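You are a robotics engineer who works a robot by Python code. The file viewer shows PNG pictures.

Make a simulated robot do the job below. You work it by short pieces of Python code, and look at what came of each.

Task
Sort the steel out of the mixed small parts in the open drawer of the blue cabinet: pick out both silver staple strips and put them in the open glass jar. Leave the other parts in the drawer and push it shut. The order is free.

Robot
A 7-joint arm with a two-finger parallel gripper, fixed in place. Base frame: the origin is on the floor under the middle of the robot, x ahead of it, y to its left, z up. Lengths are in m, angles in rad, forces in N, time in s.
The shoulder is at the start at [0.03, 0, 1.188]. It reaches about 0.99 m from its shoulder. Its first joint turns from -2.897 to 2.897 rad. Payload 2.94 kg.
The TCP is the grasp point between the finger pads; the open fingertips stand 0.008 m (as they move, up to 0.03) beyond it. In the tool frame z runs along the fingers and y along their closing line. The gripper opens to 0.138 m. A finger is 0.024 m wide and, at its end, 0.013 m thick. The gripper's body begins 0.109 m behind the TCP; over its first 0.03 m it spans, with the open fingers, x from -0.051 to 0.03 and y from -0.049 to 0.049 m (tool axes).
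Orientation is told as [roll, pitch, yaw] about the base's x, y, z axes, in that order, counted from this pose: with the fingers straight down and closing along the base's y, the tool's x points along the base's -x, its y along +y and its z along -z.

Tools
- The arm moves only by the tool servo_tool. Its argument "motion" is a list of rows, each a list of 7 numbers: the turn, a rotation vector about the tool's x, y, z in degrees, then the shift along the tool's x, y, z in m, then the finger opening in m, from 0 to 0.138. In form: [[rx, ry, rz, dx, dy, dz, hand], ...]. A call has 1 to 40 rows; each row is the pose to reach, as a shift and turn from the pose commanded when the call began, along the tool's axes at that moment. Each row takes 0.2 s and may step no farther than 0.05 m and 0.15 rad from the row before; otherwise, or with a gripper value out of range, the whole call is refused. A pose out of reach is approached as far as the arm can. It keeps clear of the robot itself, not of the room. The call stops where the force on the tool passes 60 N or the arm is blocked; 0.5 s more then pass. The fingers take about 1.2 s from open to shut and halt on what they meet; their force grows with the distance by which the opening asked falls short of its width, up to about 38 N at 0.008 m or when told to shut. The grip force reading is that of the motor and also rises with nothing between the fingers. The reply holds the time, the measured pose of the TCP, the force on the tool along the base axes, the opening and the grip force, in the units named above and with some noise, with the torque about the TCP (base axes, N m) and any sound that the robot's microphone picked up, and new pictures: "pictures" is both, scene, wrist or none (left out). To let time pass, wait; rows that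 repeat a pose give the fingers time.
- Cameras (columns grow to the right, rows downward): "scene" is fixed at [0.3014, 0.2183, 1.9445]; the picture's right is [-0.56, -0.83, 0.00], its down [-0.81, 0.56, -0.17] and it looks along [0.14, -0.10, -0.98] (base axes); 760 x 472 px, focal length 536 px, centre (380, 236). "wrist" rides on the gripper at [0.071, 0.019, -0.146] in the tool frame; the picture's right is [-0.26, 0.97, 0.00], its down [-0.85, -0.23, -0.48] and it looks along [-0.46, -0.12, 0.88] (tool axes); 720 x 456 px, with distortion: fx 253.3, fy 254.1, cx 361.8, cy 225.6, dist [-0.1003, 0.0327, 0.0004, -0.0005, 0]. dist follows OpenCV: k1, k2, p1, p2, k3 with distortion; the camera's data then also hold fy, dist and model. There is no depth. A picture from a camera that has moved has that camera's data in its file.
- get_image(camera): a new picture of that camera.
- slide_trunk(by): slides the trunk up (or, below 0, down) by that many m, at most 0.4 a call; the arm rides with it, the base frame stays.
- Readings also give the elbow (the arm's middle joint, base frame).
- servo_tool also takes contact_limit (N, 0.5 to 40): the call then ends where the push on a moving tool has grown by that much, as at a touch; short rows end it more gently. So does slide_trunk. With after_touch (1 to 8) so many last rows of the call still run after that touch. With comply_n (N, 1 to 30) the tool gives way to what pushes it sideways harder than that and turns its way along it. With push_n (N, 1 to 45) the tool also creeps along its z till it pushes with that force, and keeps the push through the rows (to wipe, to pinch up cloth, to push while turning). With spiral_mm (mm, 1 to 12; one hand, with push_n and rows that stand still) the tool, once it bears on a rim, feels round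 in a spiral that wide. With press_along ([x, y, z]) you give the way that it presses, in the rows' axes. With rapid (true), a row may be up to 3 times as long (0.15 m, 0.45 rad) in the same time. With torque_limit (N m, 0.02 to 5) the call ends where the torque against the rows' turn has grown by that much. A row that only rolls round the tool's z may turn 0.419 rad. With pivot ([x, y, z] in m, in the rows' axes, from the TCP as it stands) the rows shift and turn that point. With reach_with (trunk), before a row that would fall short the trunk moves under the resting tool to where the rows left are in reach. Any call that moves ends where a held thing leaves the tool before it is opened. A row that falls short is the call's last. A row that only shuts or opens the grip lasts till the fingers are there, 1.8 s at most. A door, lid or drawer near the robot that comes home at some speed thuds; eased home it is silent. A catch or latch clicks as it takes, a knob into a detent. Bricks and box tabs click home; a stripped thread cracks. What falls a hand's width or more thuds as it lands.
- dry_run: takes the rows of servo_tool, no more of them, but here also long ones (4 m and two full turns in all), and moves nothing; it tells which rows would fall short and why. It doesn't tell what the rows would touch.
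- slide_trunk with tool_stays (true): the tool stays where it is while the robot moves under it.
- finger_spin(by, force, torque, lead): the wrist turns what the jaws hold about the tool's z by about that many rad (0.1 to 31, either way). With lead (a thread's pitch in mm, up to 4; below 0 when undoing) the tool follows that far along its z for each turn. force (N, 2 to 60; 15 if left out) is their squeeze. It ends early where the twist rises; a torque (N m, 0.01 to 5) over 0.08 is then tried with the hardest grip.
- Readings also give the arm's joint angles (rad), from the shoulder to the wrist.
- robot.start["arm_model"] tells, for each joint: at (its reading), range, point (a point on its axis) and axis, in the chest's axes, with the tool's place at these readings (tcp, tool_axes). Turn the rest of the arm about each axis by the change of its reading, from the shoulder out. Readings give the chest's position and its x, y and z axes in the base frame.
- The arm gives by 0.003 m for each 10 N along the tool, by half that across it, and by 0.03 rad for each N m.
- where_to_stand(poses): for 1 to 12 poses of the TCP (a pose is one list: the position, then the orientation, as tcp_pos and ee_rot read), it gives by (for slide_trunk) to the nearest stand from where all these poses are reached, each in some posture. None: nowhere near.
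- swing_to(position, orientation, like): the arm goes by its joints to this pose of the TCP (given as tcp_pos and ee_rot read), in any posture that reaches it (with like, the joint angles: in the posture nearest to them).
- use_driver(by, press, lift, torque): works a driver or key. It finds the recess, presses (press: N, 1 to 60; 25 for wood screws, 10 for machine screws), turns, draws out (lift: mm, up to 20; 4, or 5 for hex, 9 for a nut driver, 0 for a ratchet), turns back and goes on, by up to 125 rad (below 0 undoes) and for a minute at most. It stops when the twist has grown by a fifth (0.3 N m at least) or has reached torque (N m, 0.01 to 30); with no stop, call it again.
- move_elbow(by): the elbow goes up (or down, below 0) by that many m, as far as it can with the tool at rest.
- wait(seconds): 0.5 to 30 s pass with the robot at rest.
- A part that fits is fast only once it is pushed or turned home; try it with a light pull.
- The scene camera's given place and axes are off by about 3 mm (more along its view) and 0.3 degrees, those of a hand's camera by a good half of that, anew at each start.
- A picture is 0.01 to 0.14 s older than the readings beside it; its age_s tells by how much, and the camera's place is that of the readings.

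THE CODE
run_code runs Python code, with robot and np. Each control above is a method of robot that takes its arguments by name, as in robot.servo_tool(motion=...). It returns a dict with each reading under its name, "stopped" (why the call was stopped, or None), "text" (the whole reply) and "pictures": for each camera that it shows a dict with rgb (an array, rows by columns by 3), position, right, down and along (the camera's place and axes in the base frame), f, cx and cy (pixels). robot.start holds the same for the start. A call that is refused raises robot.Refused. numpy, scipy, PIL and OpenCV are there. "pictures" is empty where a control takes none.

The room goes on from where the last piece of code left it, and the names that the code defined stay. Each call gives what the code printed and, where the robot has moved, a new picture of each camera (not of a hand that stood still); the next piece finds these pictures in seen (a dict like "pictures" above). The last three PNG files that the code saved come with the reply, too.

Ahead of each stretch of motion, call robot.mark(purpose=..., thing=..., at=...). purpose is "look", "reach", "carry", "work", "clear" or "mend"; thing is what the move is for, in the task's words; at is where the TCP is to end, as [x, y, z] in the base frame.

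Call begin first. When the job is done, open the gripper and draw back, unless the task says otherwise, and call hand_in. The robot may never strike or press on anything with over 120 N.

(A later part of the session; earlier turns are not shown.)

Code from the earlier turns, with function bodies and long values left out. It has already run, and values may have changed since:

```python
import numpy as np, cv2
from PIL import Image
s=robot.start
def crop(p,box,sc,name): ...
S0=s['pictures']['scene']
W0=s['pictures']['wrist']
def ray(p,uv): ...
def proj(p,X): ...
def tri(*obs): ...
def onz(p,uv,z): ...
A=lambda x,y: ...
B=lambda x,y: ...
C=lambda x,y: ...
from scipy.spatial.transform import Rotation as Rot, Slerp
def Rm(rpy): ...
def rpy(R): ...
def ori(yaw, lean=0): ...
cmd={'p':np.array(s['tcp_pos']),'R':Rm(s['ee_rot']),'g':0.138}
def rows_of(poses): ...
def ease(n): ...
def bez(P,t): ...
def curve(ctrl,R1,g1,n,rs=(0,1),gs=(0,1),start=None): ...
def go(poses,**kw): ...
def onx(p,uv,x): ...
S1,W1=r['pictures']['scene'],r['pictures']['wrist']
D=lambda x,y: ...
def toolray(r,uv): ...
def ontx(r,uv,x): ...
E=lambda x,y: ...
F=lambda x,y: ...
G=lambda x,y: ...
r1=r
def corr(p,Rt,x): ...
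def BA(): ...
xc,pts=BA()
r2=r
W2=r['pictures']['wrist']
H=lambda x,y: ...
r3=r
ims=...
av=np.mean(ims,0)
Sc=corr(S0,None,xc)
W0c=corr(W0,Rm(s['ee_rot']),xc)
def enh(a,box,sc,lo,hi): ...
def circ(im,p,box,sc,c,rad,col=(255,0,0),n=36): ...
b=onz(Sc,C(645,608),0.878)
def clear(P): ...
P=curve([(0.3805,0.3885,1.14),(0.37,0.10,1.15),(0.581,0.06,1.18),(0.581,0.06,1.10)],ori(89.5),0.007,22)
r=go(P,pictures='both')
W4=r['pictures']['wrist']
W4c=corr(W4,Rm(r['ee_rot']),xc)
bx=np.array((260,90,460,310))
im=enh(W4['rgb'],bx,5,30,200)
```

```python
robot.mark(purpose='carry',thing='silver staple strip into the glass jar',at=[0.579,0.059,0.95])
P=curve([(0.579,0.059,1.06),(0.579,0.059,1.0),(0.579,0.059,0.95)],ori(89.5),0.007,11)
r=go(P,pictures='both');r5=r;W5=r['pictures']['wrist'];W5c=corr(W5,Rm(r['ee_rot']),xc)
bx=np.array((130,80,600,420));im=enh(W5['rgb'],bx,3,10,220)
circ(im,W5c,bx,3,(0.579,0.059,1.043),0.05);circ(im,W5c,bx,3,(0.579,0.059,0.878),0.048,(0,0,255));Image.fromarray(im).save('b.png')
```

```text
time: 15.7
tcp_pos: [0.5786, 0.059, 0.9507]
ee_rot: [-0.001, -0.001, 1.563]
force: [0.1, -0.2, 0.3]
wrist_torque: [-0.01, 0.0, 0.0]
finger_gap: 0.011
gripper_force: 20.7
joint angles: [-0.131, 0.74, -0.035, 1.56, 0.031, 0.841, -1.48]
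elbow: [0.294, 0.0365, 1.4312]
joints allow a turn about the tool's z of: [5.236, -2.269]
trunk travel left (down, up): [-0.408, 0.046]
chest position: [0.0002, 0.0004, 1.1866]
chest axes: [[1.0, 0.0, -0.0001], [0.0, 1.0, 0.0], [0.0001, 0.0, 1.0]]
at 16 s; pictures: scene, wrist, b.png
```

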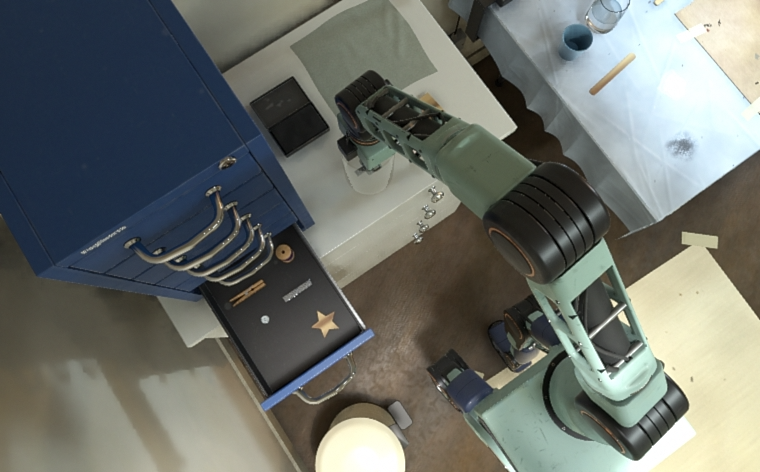

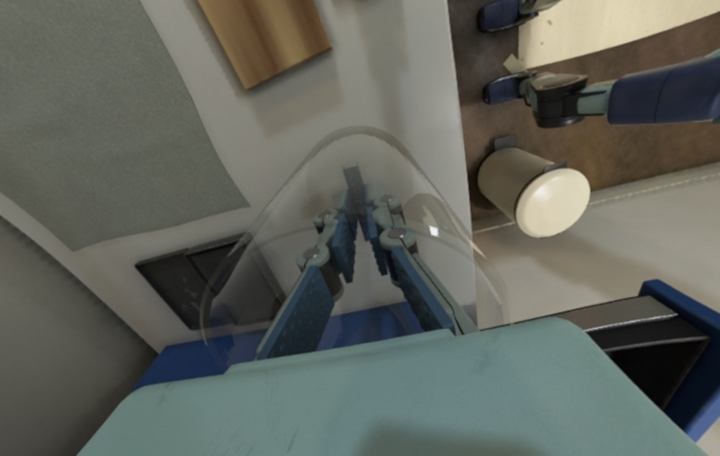

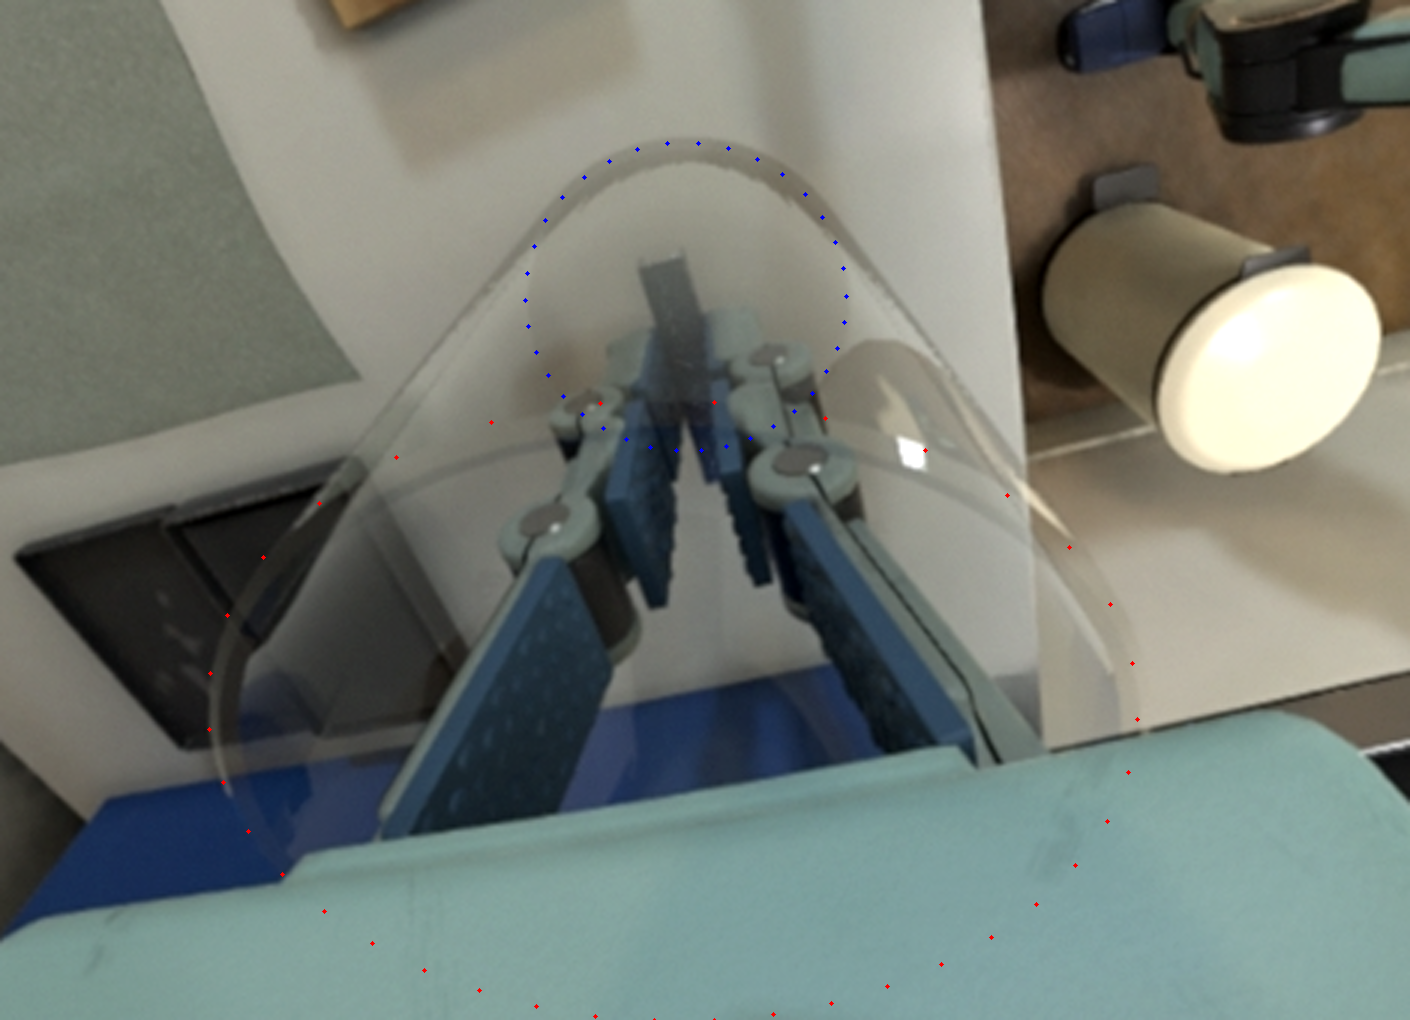

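```python
W1c=corr(W1,Rm(r1['ee_rot']),xc);W2c=corr(W2,Rm(r2['ee_rot']),xc)
print('s2',onz(W1c,F(378,580),0.922),onz(W1c,F(157,118),0.922),onz(W2c,(241,168),0.922),onz(W2c,(196,74),0.922))
print('open handle outer',onz(Sc,A(785,978),0.945),onz(W2c,(563,100),0.945),onz(W1c,(524,90),0.945))
print('h2 outer',onz(Sc,A(378,372),1.022),onz(W1c,(125,234),1.022),onz(W2c,(65,296),1.022))
I=lambda x,y:(190+x/5-.5,220+y/5-.5)
for uv in [(105,522),(215,475),(255,468),(370,520)]: print('wrist',onz(Sc,I(*uv),1.255)-r1['tcp_pos'])
for z in (1.10,1.13,1.16): print('body',onz(Sc,I(325,452),z)-r1['tcp_pos'],onz(Sc,I(385,478),z)-r1['tcp_pos'])
Rg=ori(89.5,6);tip=np.array([0.4505,0.3085,0.915+0.0035]);pg=tip-0.03*Rg[:,2];ph=pg-0.03*Rg[:,2]
print(pg,ph)
up=[((0.579,0.059,z),ori(89.5),0.022) for z in (0.958,0.976,1.002,1.032,1.062,1.09)]
def curve2(p0,ctrl,Ra,R1,g0,g1,n):
    sl=Slerp([0,1],Rot.from_matrix([Ra,R1]));tt=np.linspace(0,1,400);Q=np.array([bez([p0]+list(ctrl),t) for t in tt])
    L=np.r_[0,np.cumsum(np.linalg.norm(np.diff(Q,axis=0),axis=1))]
    w=np.minimum(1,np.arange(n,0,-1)/5);u=np.cumsum(w)/w.sum()
    return [(bez([p0]+list(ctrl),np.interp(a*L[-1],L,tt)),sl(min(1,a/0.7)).as_matrix(),g0 if a<0.3 else g1) for a in u]
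P=up+curve2(up[-1][0],[(0.579,0.059,1.17),(0.40,0.10,1.14),(0.405,0.31,1.14),ph-0.08*Rg[:,2],ph],ori(89.5),Rg,0.022,0.028,17)
clear(P);print(robot.dry_run(motion=rows_of(P))['text'])
```

```text
s2 [0.4508 0.3397 0.922 ] [0.4514 0.2793 0.922 ] [0.4513 0.3391 0.922 ] [0.451 0.279 0.922]
open handle outer [0.2491 0.3504 0.945 ] [0.2535 0.3477 0.945 ] [0.2531 0.3471 0.945 ]
h2 outer [0.4998 0.3457 1.022 ] [0.4957 0.3415 1.022 ] [0.4898 0.3505 1.022 ]
wrist [0.0446 0.005  0.2713]
wrist [ 0.039  -0.0241  0.2713]
wrist [ 0.0348 -0.0334  0.2713]
wrist [ 0.0074 -0.0507  0.2713]
body [ 0.053  -0.0236  0.1163] [ 0.0358 -0.0348  0.1163]
body [ 0.0482 -0.0287  0.1463] [ 0.0316 -0.0395  0.1463]
body [ 0.0435 -0.0339  0.1763] [ 0.0274 -0.0443  0.1763]
[0.44736415 0.3085     0.94833566] [0.44422829 0.3085     0.97817131]
[[0.579 0.059 0.958 0.151 0.226 0.002]
 [0.579 0.059 0.976 0.151 0.226 0.002]
 [0.579 0.059 1.002 0.151 0.226 0.002]
 [0.579 0.059 1.032 0.151 0.226 0.002]
 [0.579 0.059 1.062 0.151 0.226 0.002]
 [0.579 0.059 1.09  0.151 0.226 0.002]
 [0.569 0.062 1.116 0.148 0.223 0.012]
 [0.547 0.073 1.131 0.137 0.212 0.036]
 [0.524 0.088 1.137 0.125 0.197 0.064]
 [0.502 0.107 1.14  0.114 0.178 0.092]
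 [0.482 0.128 1.139 0.106 0.158 0.12 ]
 [0.466 0.151 1.136 0.103 0.137 0.147]
 [0.452 0.176 1.131 0.104 0.118 0.174]
 [0.44  0.201 1.124 0.11  0.101 0.199]
 [0.433 0.227 1.114 0.117 0.087 0.223]
 [0.428 0.252 1.1   0.122 0.076 0.245]
 [0.427 0.275 1.083 0.123 0.07  0.264]
 [0.43  0.293 1.061 0.12  0.067 0.277]
 [0.435 0.303 1.035 0.115 0.062 0.284]
 [0.439 0.307 1.012 0.111 0.058 0.285]
 [0.442 0.308 0.995 0.108 0.055 0.285]
 [0.444 0.308 0.984 0.106 0.053 0.284]
 [0.444 0.308 0.978 0.106 0.053 0.284]]
every row is in reach
at 16 s; pictures: scene, wrist
```

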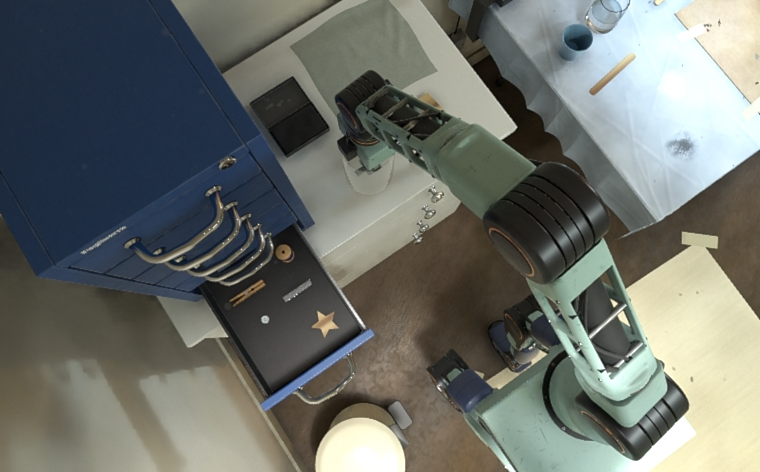

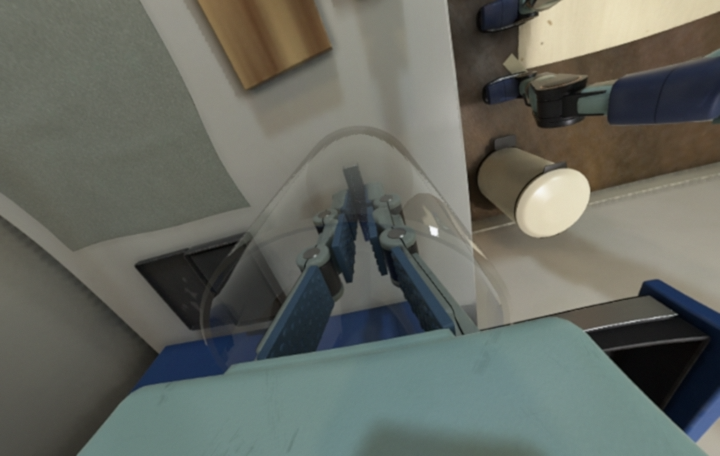

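```python
robot.mark(purpose='clear',thing='silver staple strip in the glass jar',at=[0.579,0.059,0.95])
r=go([((0.579,0.059,0.95),ori(89.5),0.022)],pictures='wrist')
crop(r['pictures']['wrist'],(280,110,460,290),5,'a.png')
if not r['stopped'] and np.linalg.norm(r['force'])<3:
    Rg=ori(90,6);tip=np.array([0.4507,0.3088,0.9185]);pg=tip-0.03*Rg[:,2];ph=pg-0.025*Rg[:,2]
    P=up+curve2(up[-1][0],[(0.579,0.059,1.17),(0.40,0.10,1.14),(0.405,0.31,1.14),ph-0.08*Rg[:,2],ph],ori(89.5),Rg,0.022,0.026,17)
    robot.mark(purpose='reach',thing='silver staple strip (far one)',at=pg.round(4).tolist())
    r=go(P,pictures='both');r6=r;W6=r['pictures']['wrist'];W6c=corr(W6,Rm(r['ee_rot']),xc)
    crop(W6,(280,140,460,300),6,'b.png')
    crop(r['pictures']['scene'],(170,100,420,380),4,'c.png')
```

```text
time: 16.3
tcp_pos: [0.5787, 0.059, 0.951]
ee_rot: [-0.001, -0.001, 1.563]
force: [-0.4, -0.4, 0.4]
mean force: [0.15, -0.19, -0.2]
wrist_torque: [0.01, -0.01, 0.0]
finger_gap: 0.0222
gripper_force: 0.1
joint angles: [-0.131, 0.74, -0.035, 1.56, 0.031, 0.841, -1.48]
elbow: [0.294, 0.0365, 1.4312]
joints allow a turn about the tool's z of: [5.236, -2.269]
trunk travel left (down, up): [-0.408, 0.046]
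chest position: [0.0001, 0.0004, 1.1866]
chest axes: [[1.0, 0.0, 0.0], [0.0, 1.0, 0.0], [0.0, 0.0, 1.0]]
time: 21.4
tcp_pos: [0.4451, 0.3092, 0.9745]
ee_rot: [-0.106, 0.002, 1.565]
force: [0.1, 0.4, -0.1]
wrist_torque: [-0.02, 0.01, 0.02]
finger_gap: 0.0258
gripper_force: 0.0
joint angles: [-0.628, 0.581, 0.061, 1.787, -0.161, 0.698, -0.771]
elbow: [0.2126, 0.1358, 1.4704]
joints allow a turn about the tool's z of: [4.712, -2.967]
trunk travel left (down, up): [-0.408, 0.046]
chest position: [0.0001, 0.0004, 1.1873]
chest axes: [[1.0, 0.0, 0.0], [0.0, 1.0, 0.0], [0.0, 0.0, 1.0]]
at 21 s; pictures: scene, wrist, a.png, b.png, c.png
```

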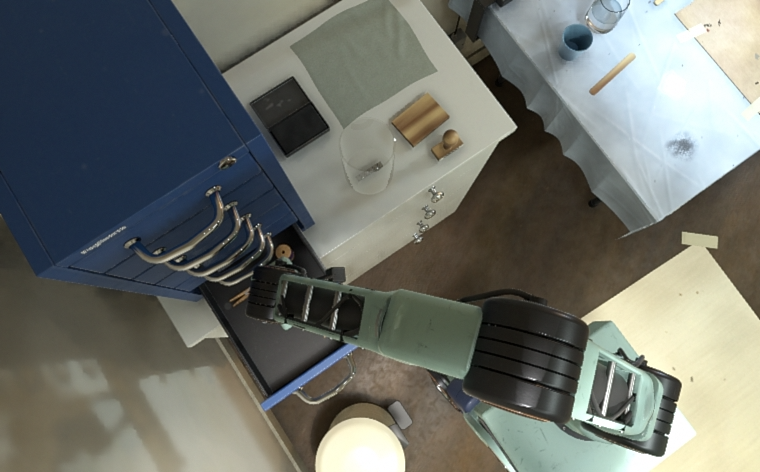

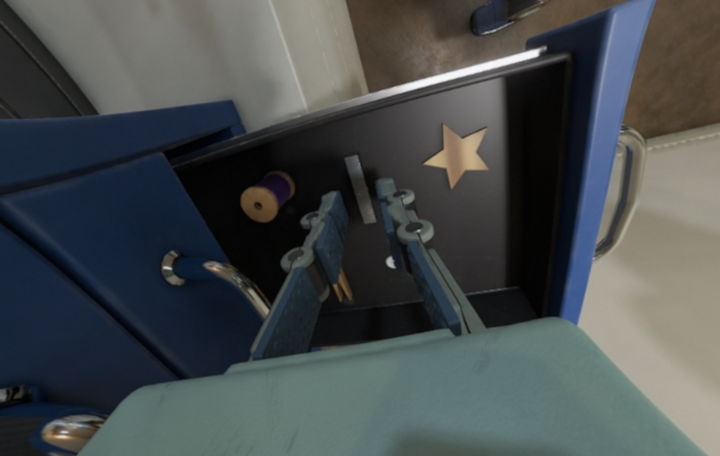

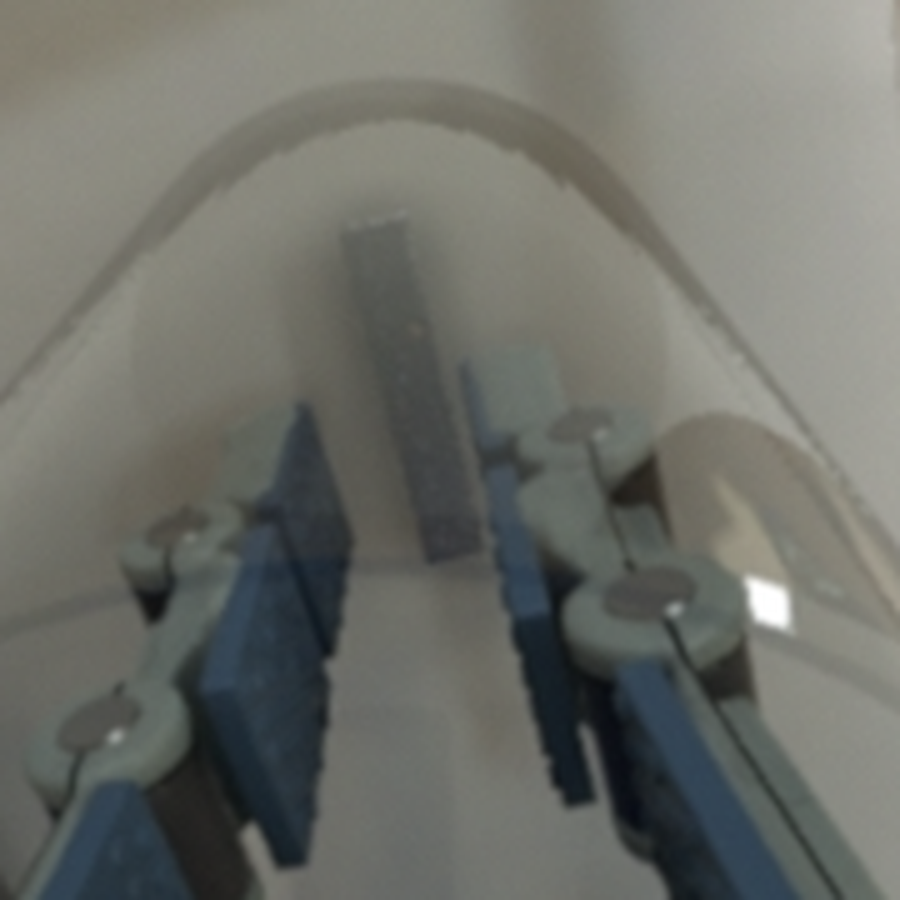

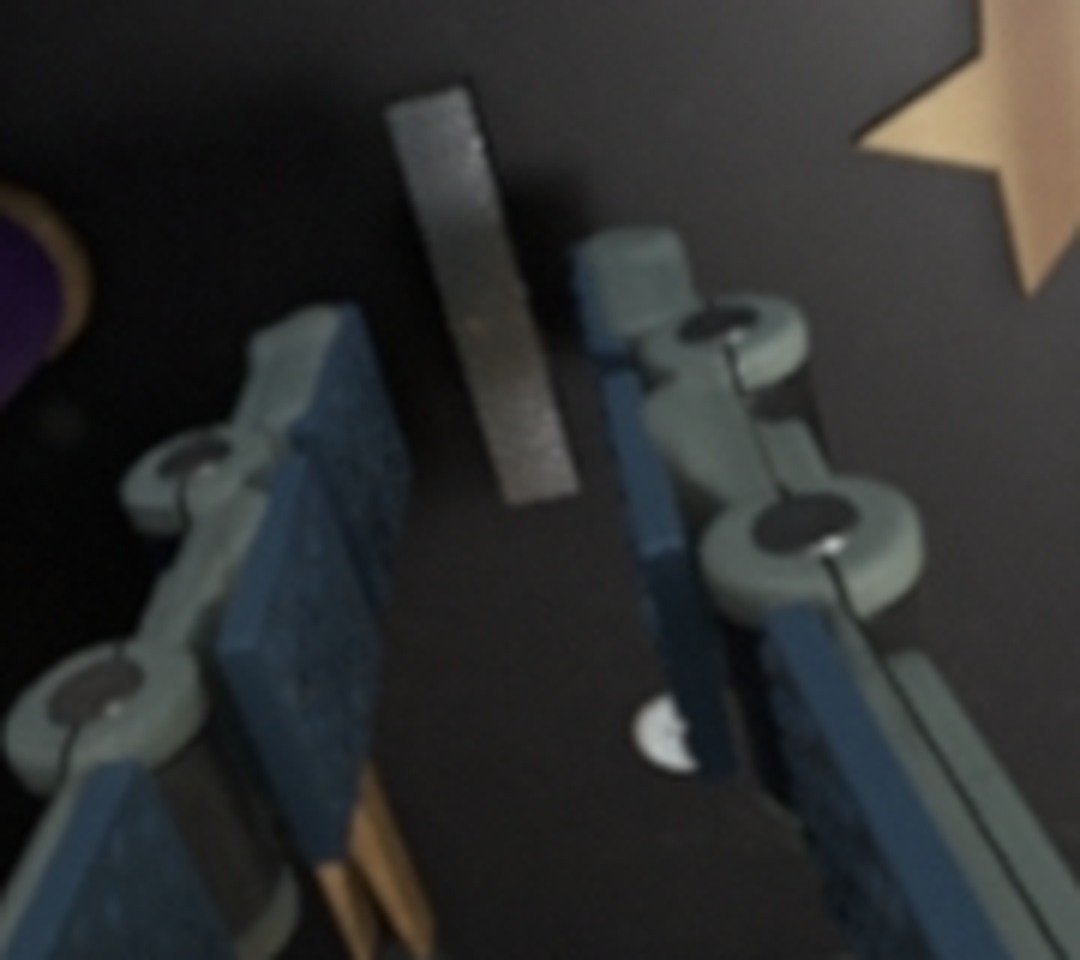

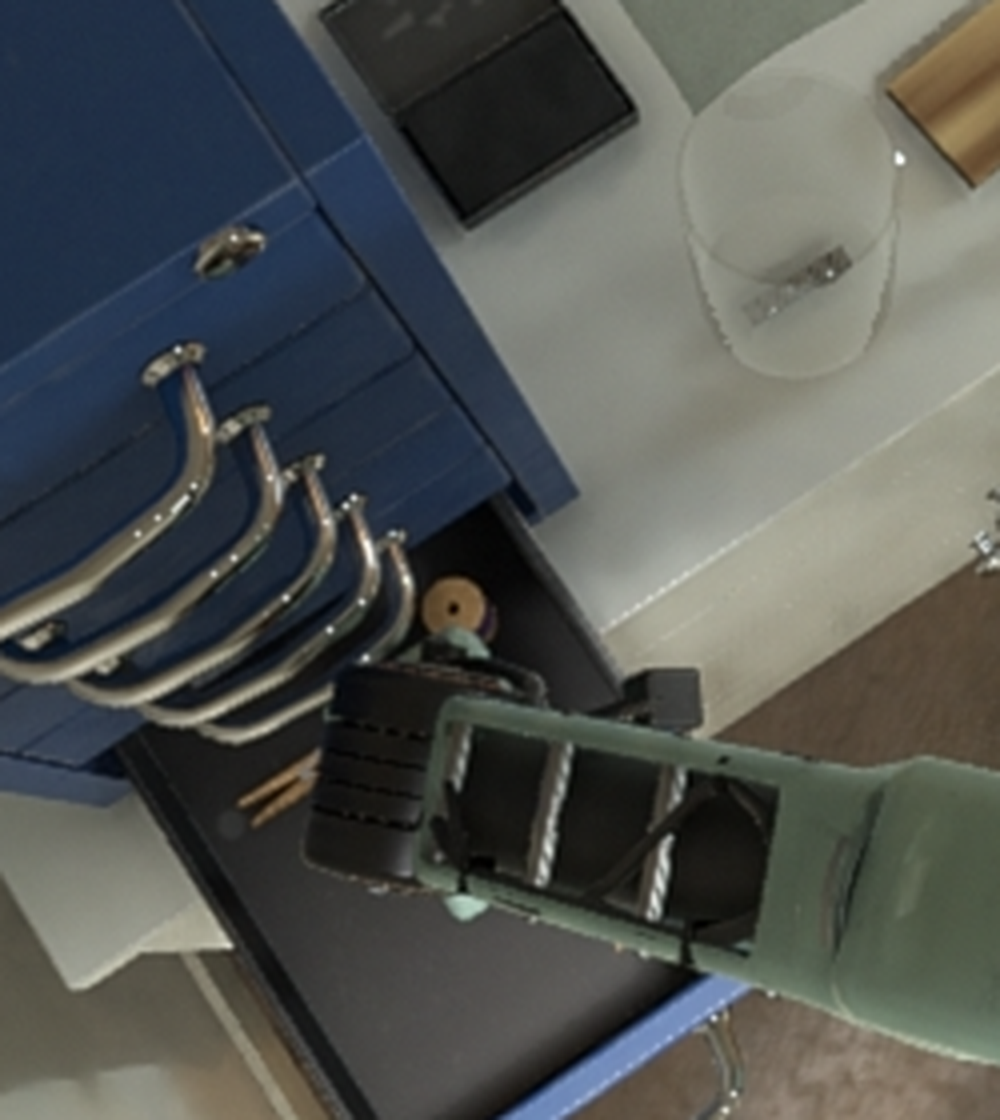

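```python
q=np.array([onz(W6c,H(*uv),0.922) for uv in [(386,107),(467,85),(505,505),(581,491)]]);print(q,q.mean(0))
c=q.mean(0);assert abs(c[0]-0.4507)<0.003
tip=np.array([c[0]+0.0003,c[1]-0.0007,0.9185]);pg=tip-0.03*Rg[:,2]
P=[(pg-d*Rg[:,2],Rg,0.026) for d in (0.022,0.0175,0.013,0.009,0.0055,0.003,0.0015,0.0003,-0.0008)]
r=go(P,contact_limit=2.5)
cmd['R']=Rg
if r['tcp_pos'][2]<0.9505:
    r=go([(cmd['p'],Rg,0.007)],pictures='wrist');r7=r
    crop(r['pictures']['wrist'],(280,140,460,300),6,'a.png')
```

```text
[[0.4553 0.2795 0.922 ]
 [0.4442 0.2793 0.922 ]
 [0.4557 0.3402 0.922 ]
 [0.4442 0.3403 0.922 ]] [0.44985  0.309825 0.922   ]
time: 23.5
tcp_pos: [0.4487, 0.3101, 0.9491]
ee_rot: [-0.106, 0.003, 1.565]
force: [-0.6, -0.5, -0.9]
wrist_torque: [0.0, -0.01, 0.01]
finger_gap: 0.0258
gripper_force: 0.1
joint angles: [-0.63, 0.632, 0.056, 1.784, -0.169, 0.651, -0.763]
elbow: [0.2218, 0.1462, 1.4568]
joints allow a turn about the tool's z of: [4.712, -2.967]
trunk travel left (down, up): [-0.408, 0.046]
chest position: [0.0002, 0.0004, 1.1871]
chest axes: [[1.0, 0.0, -0.0001], [0.0, 1.0, 0.0], [0.0001, 0.0, 1.0]]
time: 24.4
tcp_pos: [0.449, 0.3102, 0.9502]
ee_rot: [-0.108, 0.0, 1.565]
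force: [-0.8, -0.1, 4.3]
mean force: [-0.27, -0.27, 2.23]
wrist_torque: [0.01, 0.0, 0.0]
finger_gap: 0.0059
gripper_force: 0.1
joint angles: [-0.63, 0.63, 0.056, 1.785, -0.169, 0.653, -0.763]
elbow: [0.2232, 0.1439, 1.46]
joints allow a turn about the tool's z of: [4.712, -2.967]
trunk travel left (down, up): [-0.408, 0.046]
chest position: [-0.0003, 0.0001, 1.1872]
chest axes: [[1.0, 0.0, 0.0004], [0.0, 1.0, 0.0003], [-0.0004, -0.0003, 1.0]]
at 25 s; pictures: scene, wrist, a.png
```

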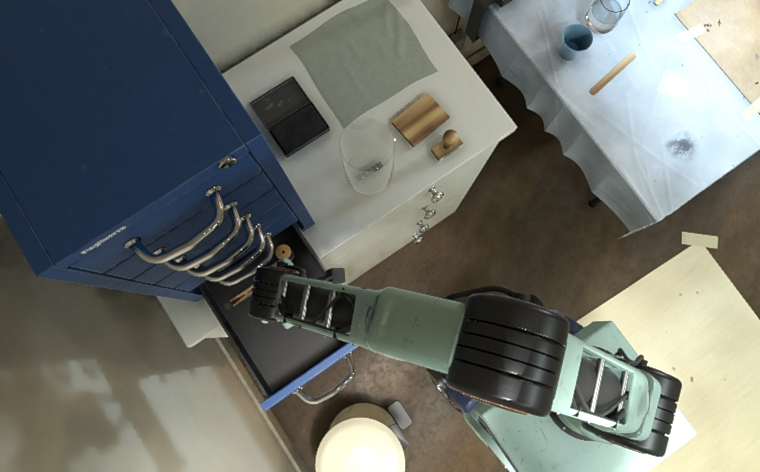

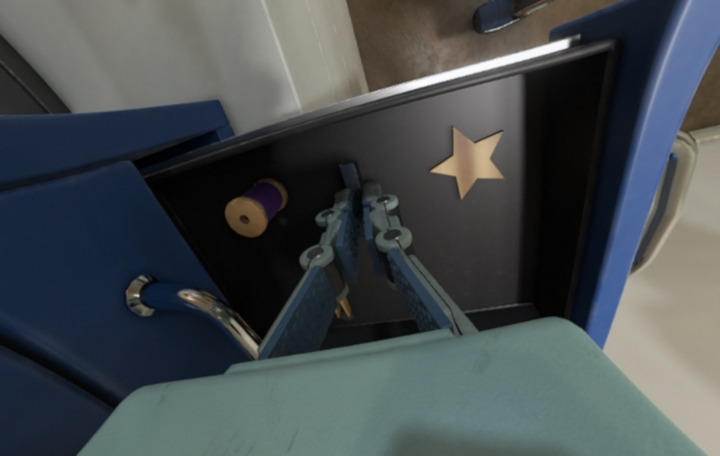

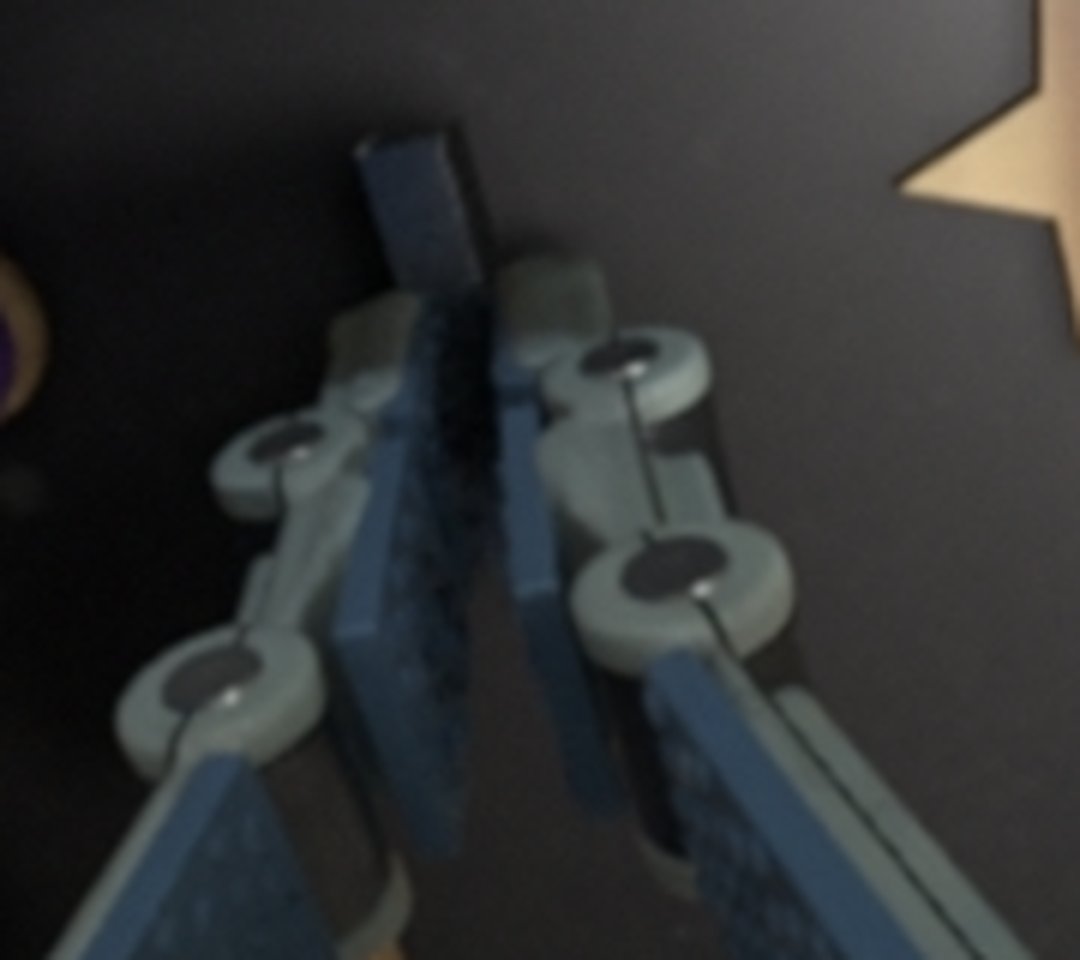

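```python
W7=r7['pictures']['wrist'];W7c=corr(W7,Rm(r7['ee_rot']),xc)
print([onz(W7c,H(*uv),0.920) for uv in [(355,152),(443,135),(395,290),(482,280)]])
print(cmd['p'],rpy(cmd['R']))
im=seen['wrist']['rgb'].astype(float);im=(255*(im/255)**0.5).astype(np.uint8);crop({'rgb':im},(300,145,420,265),8,'a.png')
# handle front from the wrist views, at several heights
for z in (1.018,1.022,1.026): print(z,onz(W7c,(258,338),z),onz(W6c,(271,302),z),onz(W1c,(125,234),z),onz(W2c,(65,296),z))
```

```text
[array([0.4578, 0.2804, 0.92  ]), array([0.4471, 0.281 , 0.92  ]), array([0.4583, 0.2981, 0.92  ]), array([0.4475, 0.2993, 0.92  ])]
[0.44709777 0.309125   0.94754004] [-0.10471976  0.          1.57079633]
1.018 [0.5005 0.3319 1.018 ] [0.5002 0.329  1.018 ] [0.5008 0.3424 1.018 ] [0.4975 0.3525 1.018 ]
1.022 [0.4957 0.3269 1.022 ] [0.4965 0.3252 1.022 ] [0.4957 0.3415 1.022 ] [0.4898 0.3505 1.022 ]
1.026 [0.4909 0.3219 1.026 ] [0.4928 0.3215 1.026 ] [0.4906 0.3406 1.026 ] [0.4822 0.3485 1.026 ]
at 25 s; pictures: a.png
```

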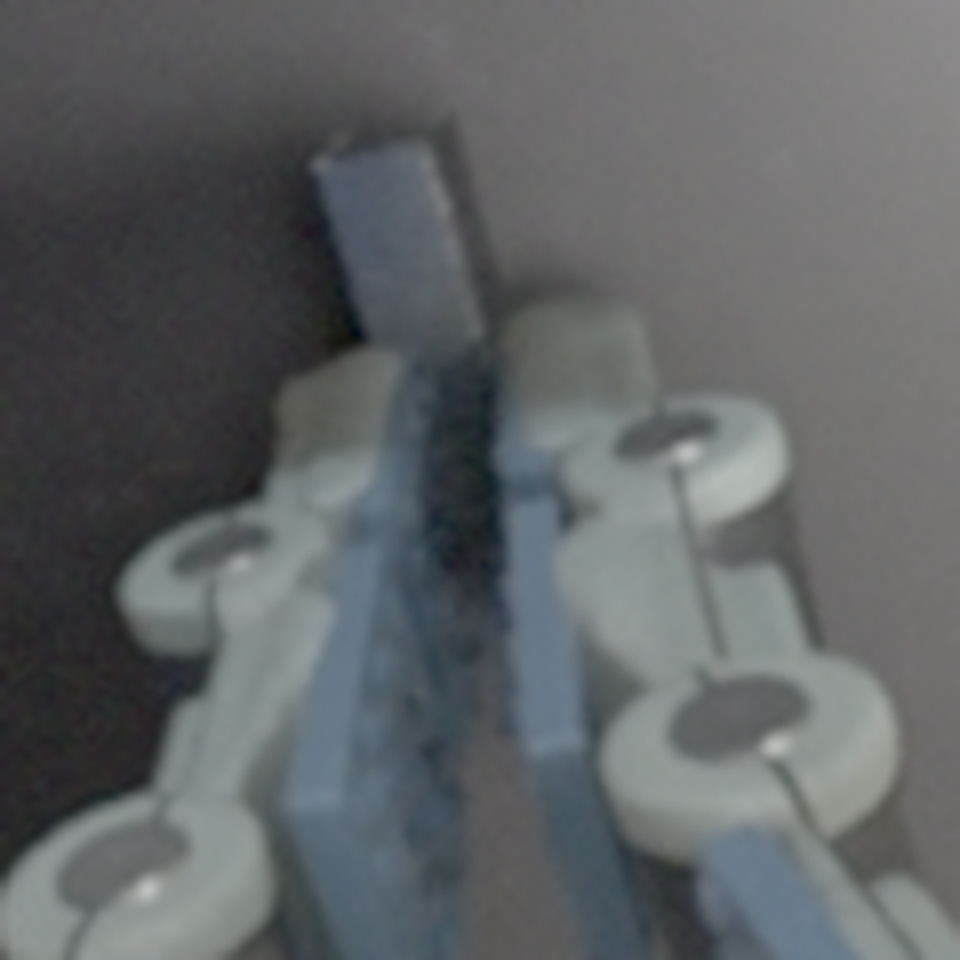

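```python
Rg2=ori(90,3.5);tip=np.array([0.4505,0.3095,0.9195]);pa=tip-0.03*Rg2[:,2]
robot.mark(purpose='mend',thing='silver staple strip (far one)',at=[float(pa[0]),float(pa[1]),0.945])
p0=cmd['p'].copy()
P=[(p0+[0,0,0.0015],Rg,0.016),((p0+pa)/2+[0,0,0.001],ori(90,4.7),0.026),(pa,Rg2,0.026)]
r=go(P,pictures='wrist');r8=r;W8=r['pictures']['wrist'];W8c=corr(W8,Rm(r['ee_rot']),xc)
im=W8['rgb'].astype(float);im=(255*(im/255)**0.6).astype(np.uint8);crop({'rgb':im},(280,140,460,300),6,'a.png')
```

```text
time: 25.6
tcp_pos: [0.4489, 0.3098, 0.9506]
ee_rot: [-0.058, -0.001, 1.572]
force: [0.2, 0.0, 0.1]
wrist_torque: [0.02, 0.02, 0.01]
finger_gap: 0.0263
gripper_force: 0.1
joint angles: [-0.586, 0.649, 0.089, 1.745, -0.136, 0.705, -0.812]
elbow: [0.2315, 0.1395, 1.4516]
joints allow a turn about the tool's z of: [4.712, -2.793]
trunk travel left (down, up): [-0.408, 0.046]
chest position: [-0.0, 0.0005, 1.1871]
chest axes: [[1.0, 0.0, 0.0001], [0.0, 1.0, -0.0001], [-0.0001, 0.0001, 1.0]]
at 26 s; pictures: scene, wrist, a.png
```

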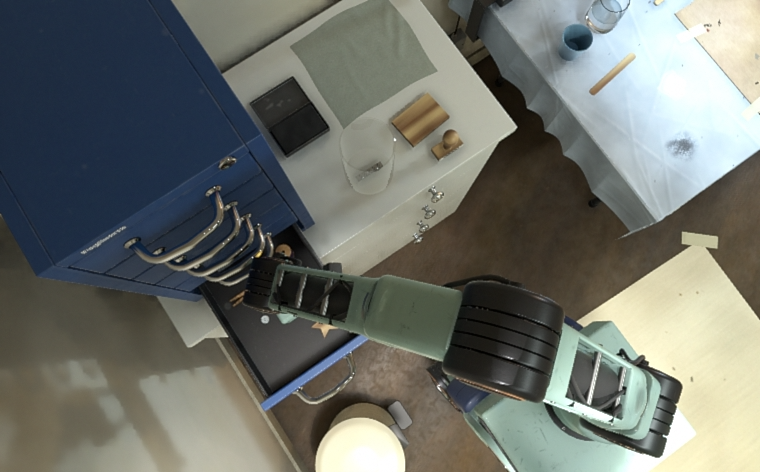

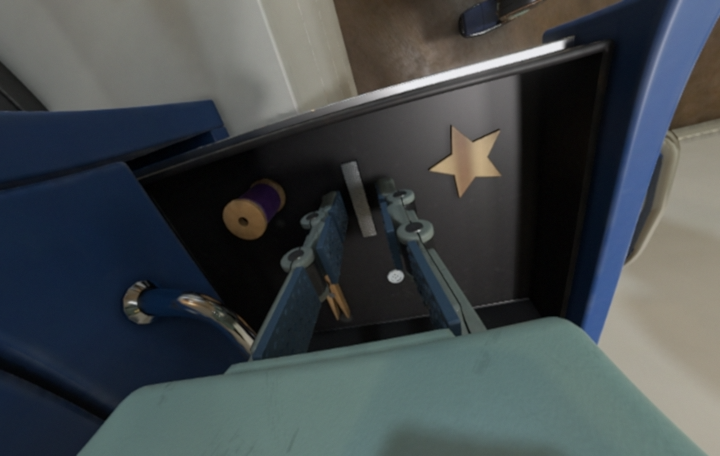

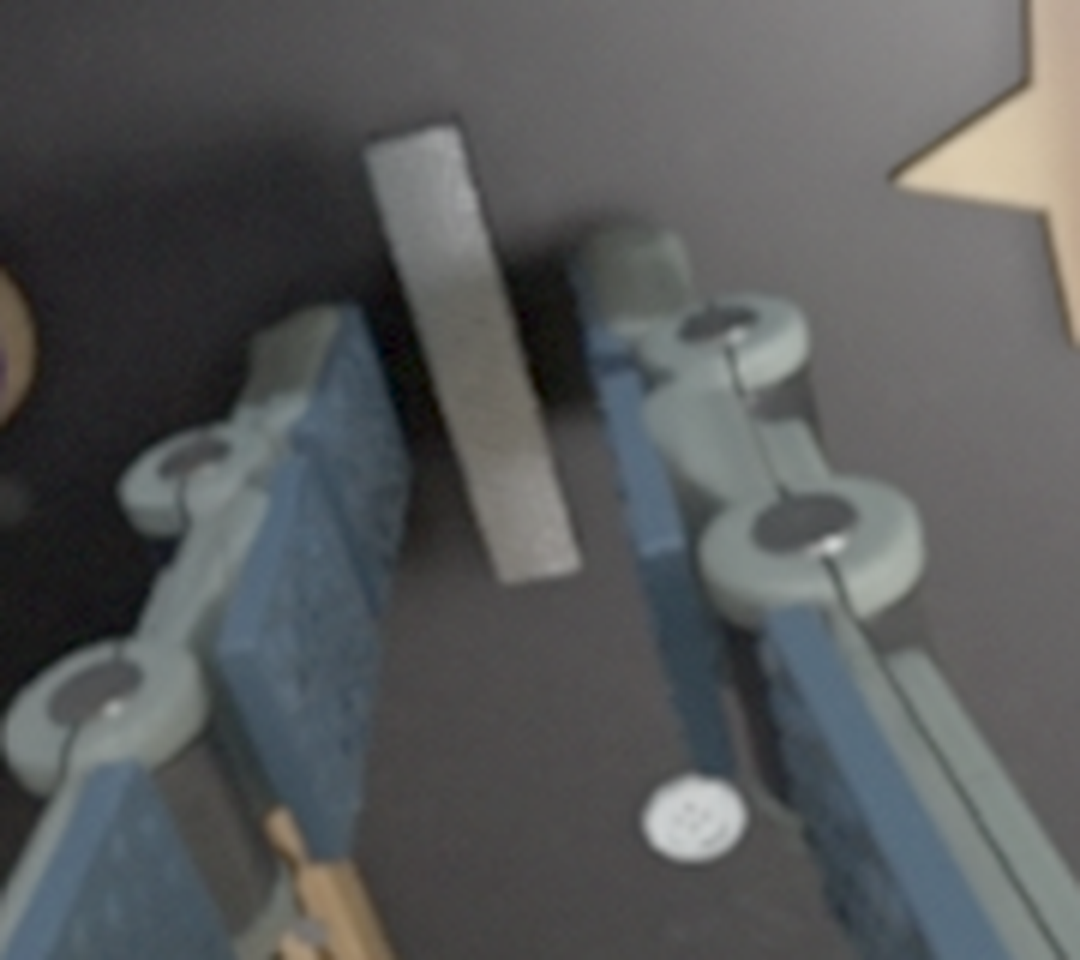

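```python
p0=cmd['p'].copy()
P=[(p0-[0,0,d],Rg2,0.026) for d in np.arange(0.0012,0.0115,0.0012)]
r=go(P,contact_limit=3)
cmd['R']=Rg2
if r['stopped'] and r['tcp_pos'][2]<0.948:
    r=go([(cmd['p'],Rg2,0.007)],pictures='wrist');r9=r
    im=r['pictures']['wrist']['rgb'].astype(float);im=(255*(im/255)**0.6).astype(np.uint8);crop({'rgb':im},(280,140,460,300),6,'a.png')
```

```text
time: 27.1
tcp_pos: [0.45, 0.3092, 0.9452]
ee_rot: [-0.058, -0.001, 1.572]
force: [0.2, 0.1, 0.7]
wrist_torque: [0.01, -0.01, -0.02]
finger_gap: 0.0263
gripper_force: 0.0
joint angles: [-0.588, 0.656, 0.089, 1.747, -0.138, 0.696, -0.81]
elbow: [0.233, 0.143, 1.4518]
joints allow a turn about the tool's z of: [4.712, -2.793]
trunk travel left (down, up): [-0.408, 0.045]
chest position: [0.0001, 0.0004, 1.1871]
chest axes: [[1.0, 0.0, 0.0], [0.0, 1.0, 0.0], [0.0, 0.0, 1.0]]
stopped in row 5: the force on the tool changed by as much as was asked; the commanded pose now lies on the row's line, as far along as the tool got
time: 27.6
tcp_pos: [0.4499, 0.3092, 0.9452]
ee_rot: [-0.058, -0.001, 1.572]
force: [-0.7, 0.1, -0.2]
mean force: [-0.13, 0.12, -0.03]
wrist_torque: [-0.01, 0.0, -0.02]
finger_gap: 0.0107
gripper_force: 15.8
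joint angles: [-0.588, 0.656, 0.089, 1.747, -0.138, 0.696, -0.81]
elbow: [0.233, 0.143, 1.4518]
joints allow a turn about the tool's z of: [4.712, -2.793]
trunk travel left (down, up): [-0.408, 0.045]
chest position: [0.0001, 0.0004, 1.1871]
chest axes: [[1.0, 0.0, 0.0], [0.0, 1.0, 0.0], [0.0, 0.0, 1.0]]
at 28 s; pictures: scene, wrist, a.png
```

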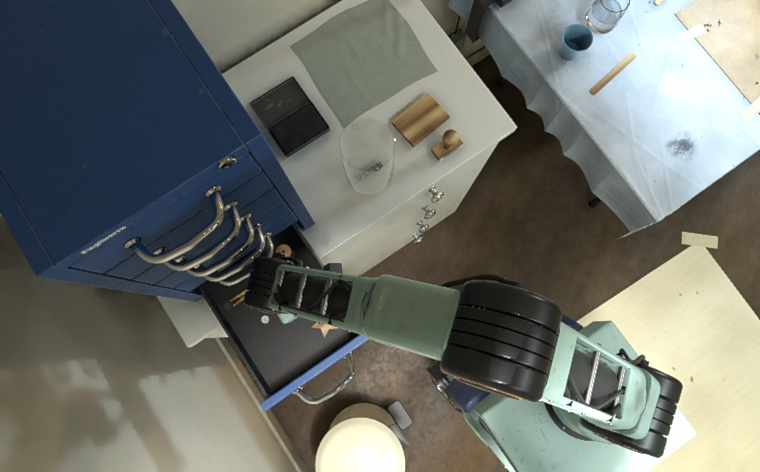

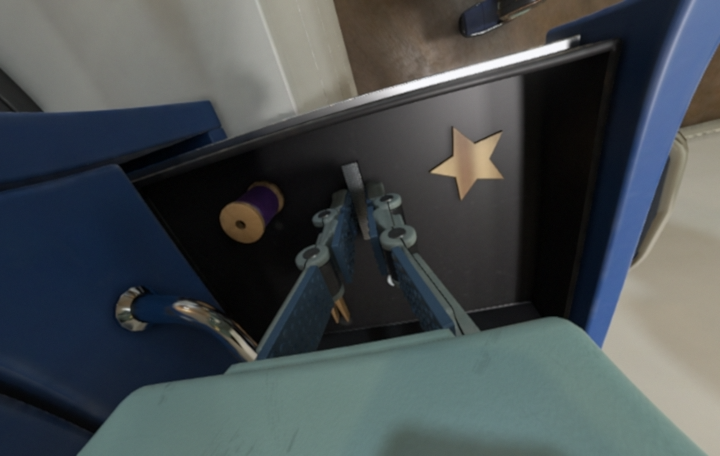

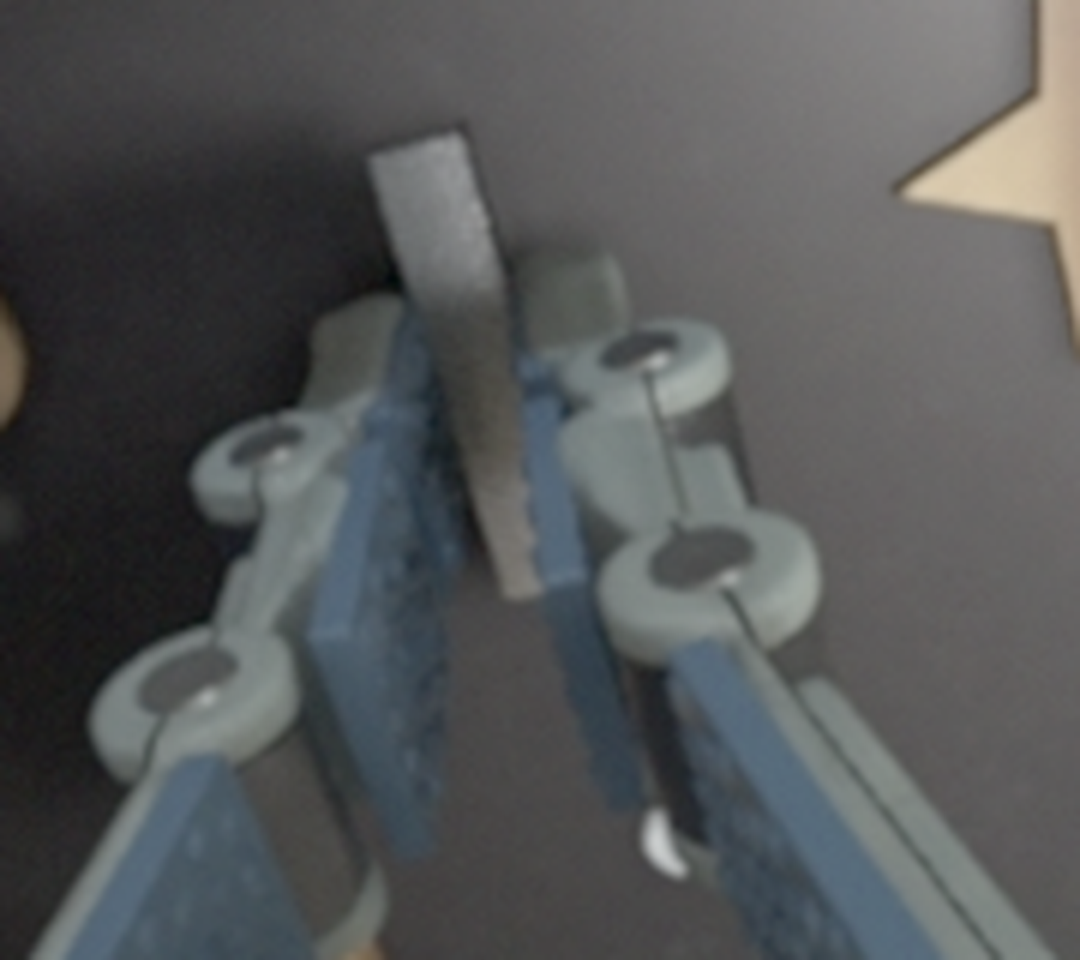

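```python
def polyline(segs):
    Q=np.vstack([[bez(sg,t) for t in np.linspace(0,1,200)] for sg in segs])
    L=np.r_[0,np.cumsum(np.linalg.norm(np.diff(Q,axis=0),axis=1))];return Q,L
def at(Q,L,d): return np.array([np.interp(d,L,Q[:,i]) for i in range(3)])
p0=cmd['p'].copy();J=np.array([0.579,0.059,0])
Q,L=polyline([[p0,p0+[-0.015,0,0.10],(0.405,0.31,1.13),(0.40,0.10,1.14),J+[0,0,1.19],J+[0,0,1.10]],[J+[0,0,1.10],J+[0,0,0.95]]])
w=np.array([.2,.4,.6,.8]+[1]*12+[.85,.7,.6,.55,.55,.55,.6,.6,.6,.6,.55,.45,.3,.15]);u=np.cumsum(w)/w.sum()
sl=Slerp([0,1],Rot.from_matrix([Rg2,ori(89.5)]))
P=[(at(Q,L,a*L[-1]),sl(np.clip((a-0.38)/0.25,0,1)).as_matrix(),0.007) for a in u]
clear(P)
robot.mark(purpose='carry',thing='second silver staple strip into the glass jar',at=[0.579,0.059,0.95])
r=go(P,pictures='both');r10=r;W10=r['pictures']['wrist'];W10c=corr(W10,Rm(r['ee_rot']),xc)
bx=np.array((130,80,600,420));im=enh(W10['rgb'],bx,3,10,220)
circ(im,W10c,bx,3,(0.579,0.059,1.043),0.05);Image.fromarray(im).save('b.png')
```

```text
[[0.449 0.309 0.951 0.101 0.048 0.282]
 [0.447 0.309 0.962 0.103 0.05  0.283]
 [0.444 0.309 0.979 0.106 0.053 0.284]
 [0.44  0.306 1.001 0.11  0.057 0.284]
 [0.435 0.3   1.027 0.115 0.062 0.281]
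 [0.43  0.288 1.053 0.12  0.067 0.274]
 [0.428 0.271 1.075 0.122 0.07  0.261]
 [0.429 0.25  1.093 0.121 0.077 0.243]
 [0.433 0.226 1.108 0.117 0.087 0.223]
 [0.44  0.202 1.12  0.11  0.1   0.2  ]
 [0.451 0.178 1.13  0.104 0.117 0.176]
 [0.464 0.154 1.138 0.103 0.135 0.15 ]
 [0.48  0.132 1.144 0.105 0.154 0.124]
 [0.498 0.111 1.147 0.112 0.174 0.097]
 [0.519 0.092 1.148 0.122 0.193 0.07 ]
 [0.542 0.076 1.144 0.134 0.209 0.042]
 [0.561 0.065 1.135 0.145 0.22  0.02 ]
 [0.574 0.06  1.121 0.15  0.225 0.007]
 [0.579 0.059 1.105 0.151 0.226 0.002]
 [0.579 0.059 1.089 0.151 0.226 0.002]
 [0.579 0.059 1.074 0.151 0.226 0.002]
 [0.579 0.059 1.058 0.151 0.226 0.002]
 [0.579 0.059 1.042 0.151 0.226 0.002]
 [0.579 0.059 1.025 0.151 0.226 0.002]
 [0.579 0.059 1.008 0.151 0.226 0.002]
 [0.579 0.059 0.991 0.151 0.226 0.002]
 [0.579 0.059 0.975 0.151 0.226 0.002]
 [0.579 0.059 0.963 0.151 0.226 0.002]
 [0.579 0.059 0.954 0.151 0.226 0.002]
 [0.579 0.059 0.95  0.151 0.226 0.002]]
time: 34.0
tcp_pos: [0.5779, 0.058, 0.9499]
ee_rot: [0.001, 0.004, 1.567]
force: [0.2, 0.3, -1.2]
wrist_torque: [0.02, -0.05, 0.01]
finger_gap: 0.0107
gripper_force: 15.7
joint angles: [-0.115, 0.74, -0.009, 1.562, 0.002, 0.84, -1.459]
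elbow: [0.2952, 0.0297, 1.4309]
joints allow a turn about the tool's z of: [5.236, -2.269]
trunk travel left (down, up): [-0.408, 0.045]
chest position: [0.0001, -0.0001, 1.188]
chest axes: [[1.0, 0.0, -0.0002], [0.0, 1.0, 0.0], [0.0002, 0.0, 1.0]]
at 34 s; pictures: scene, wrist, b.png
```

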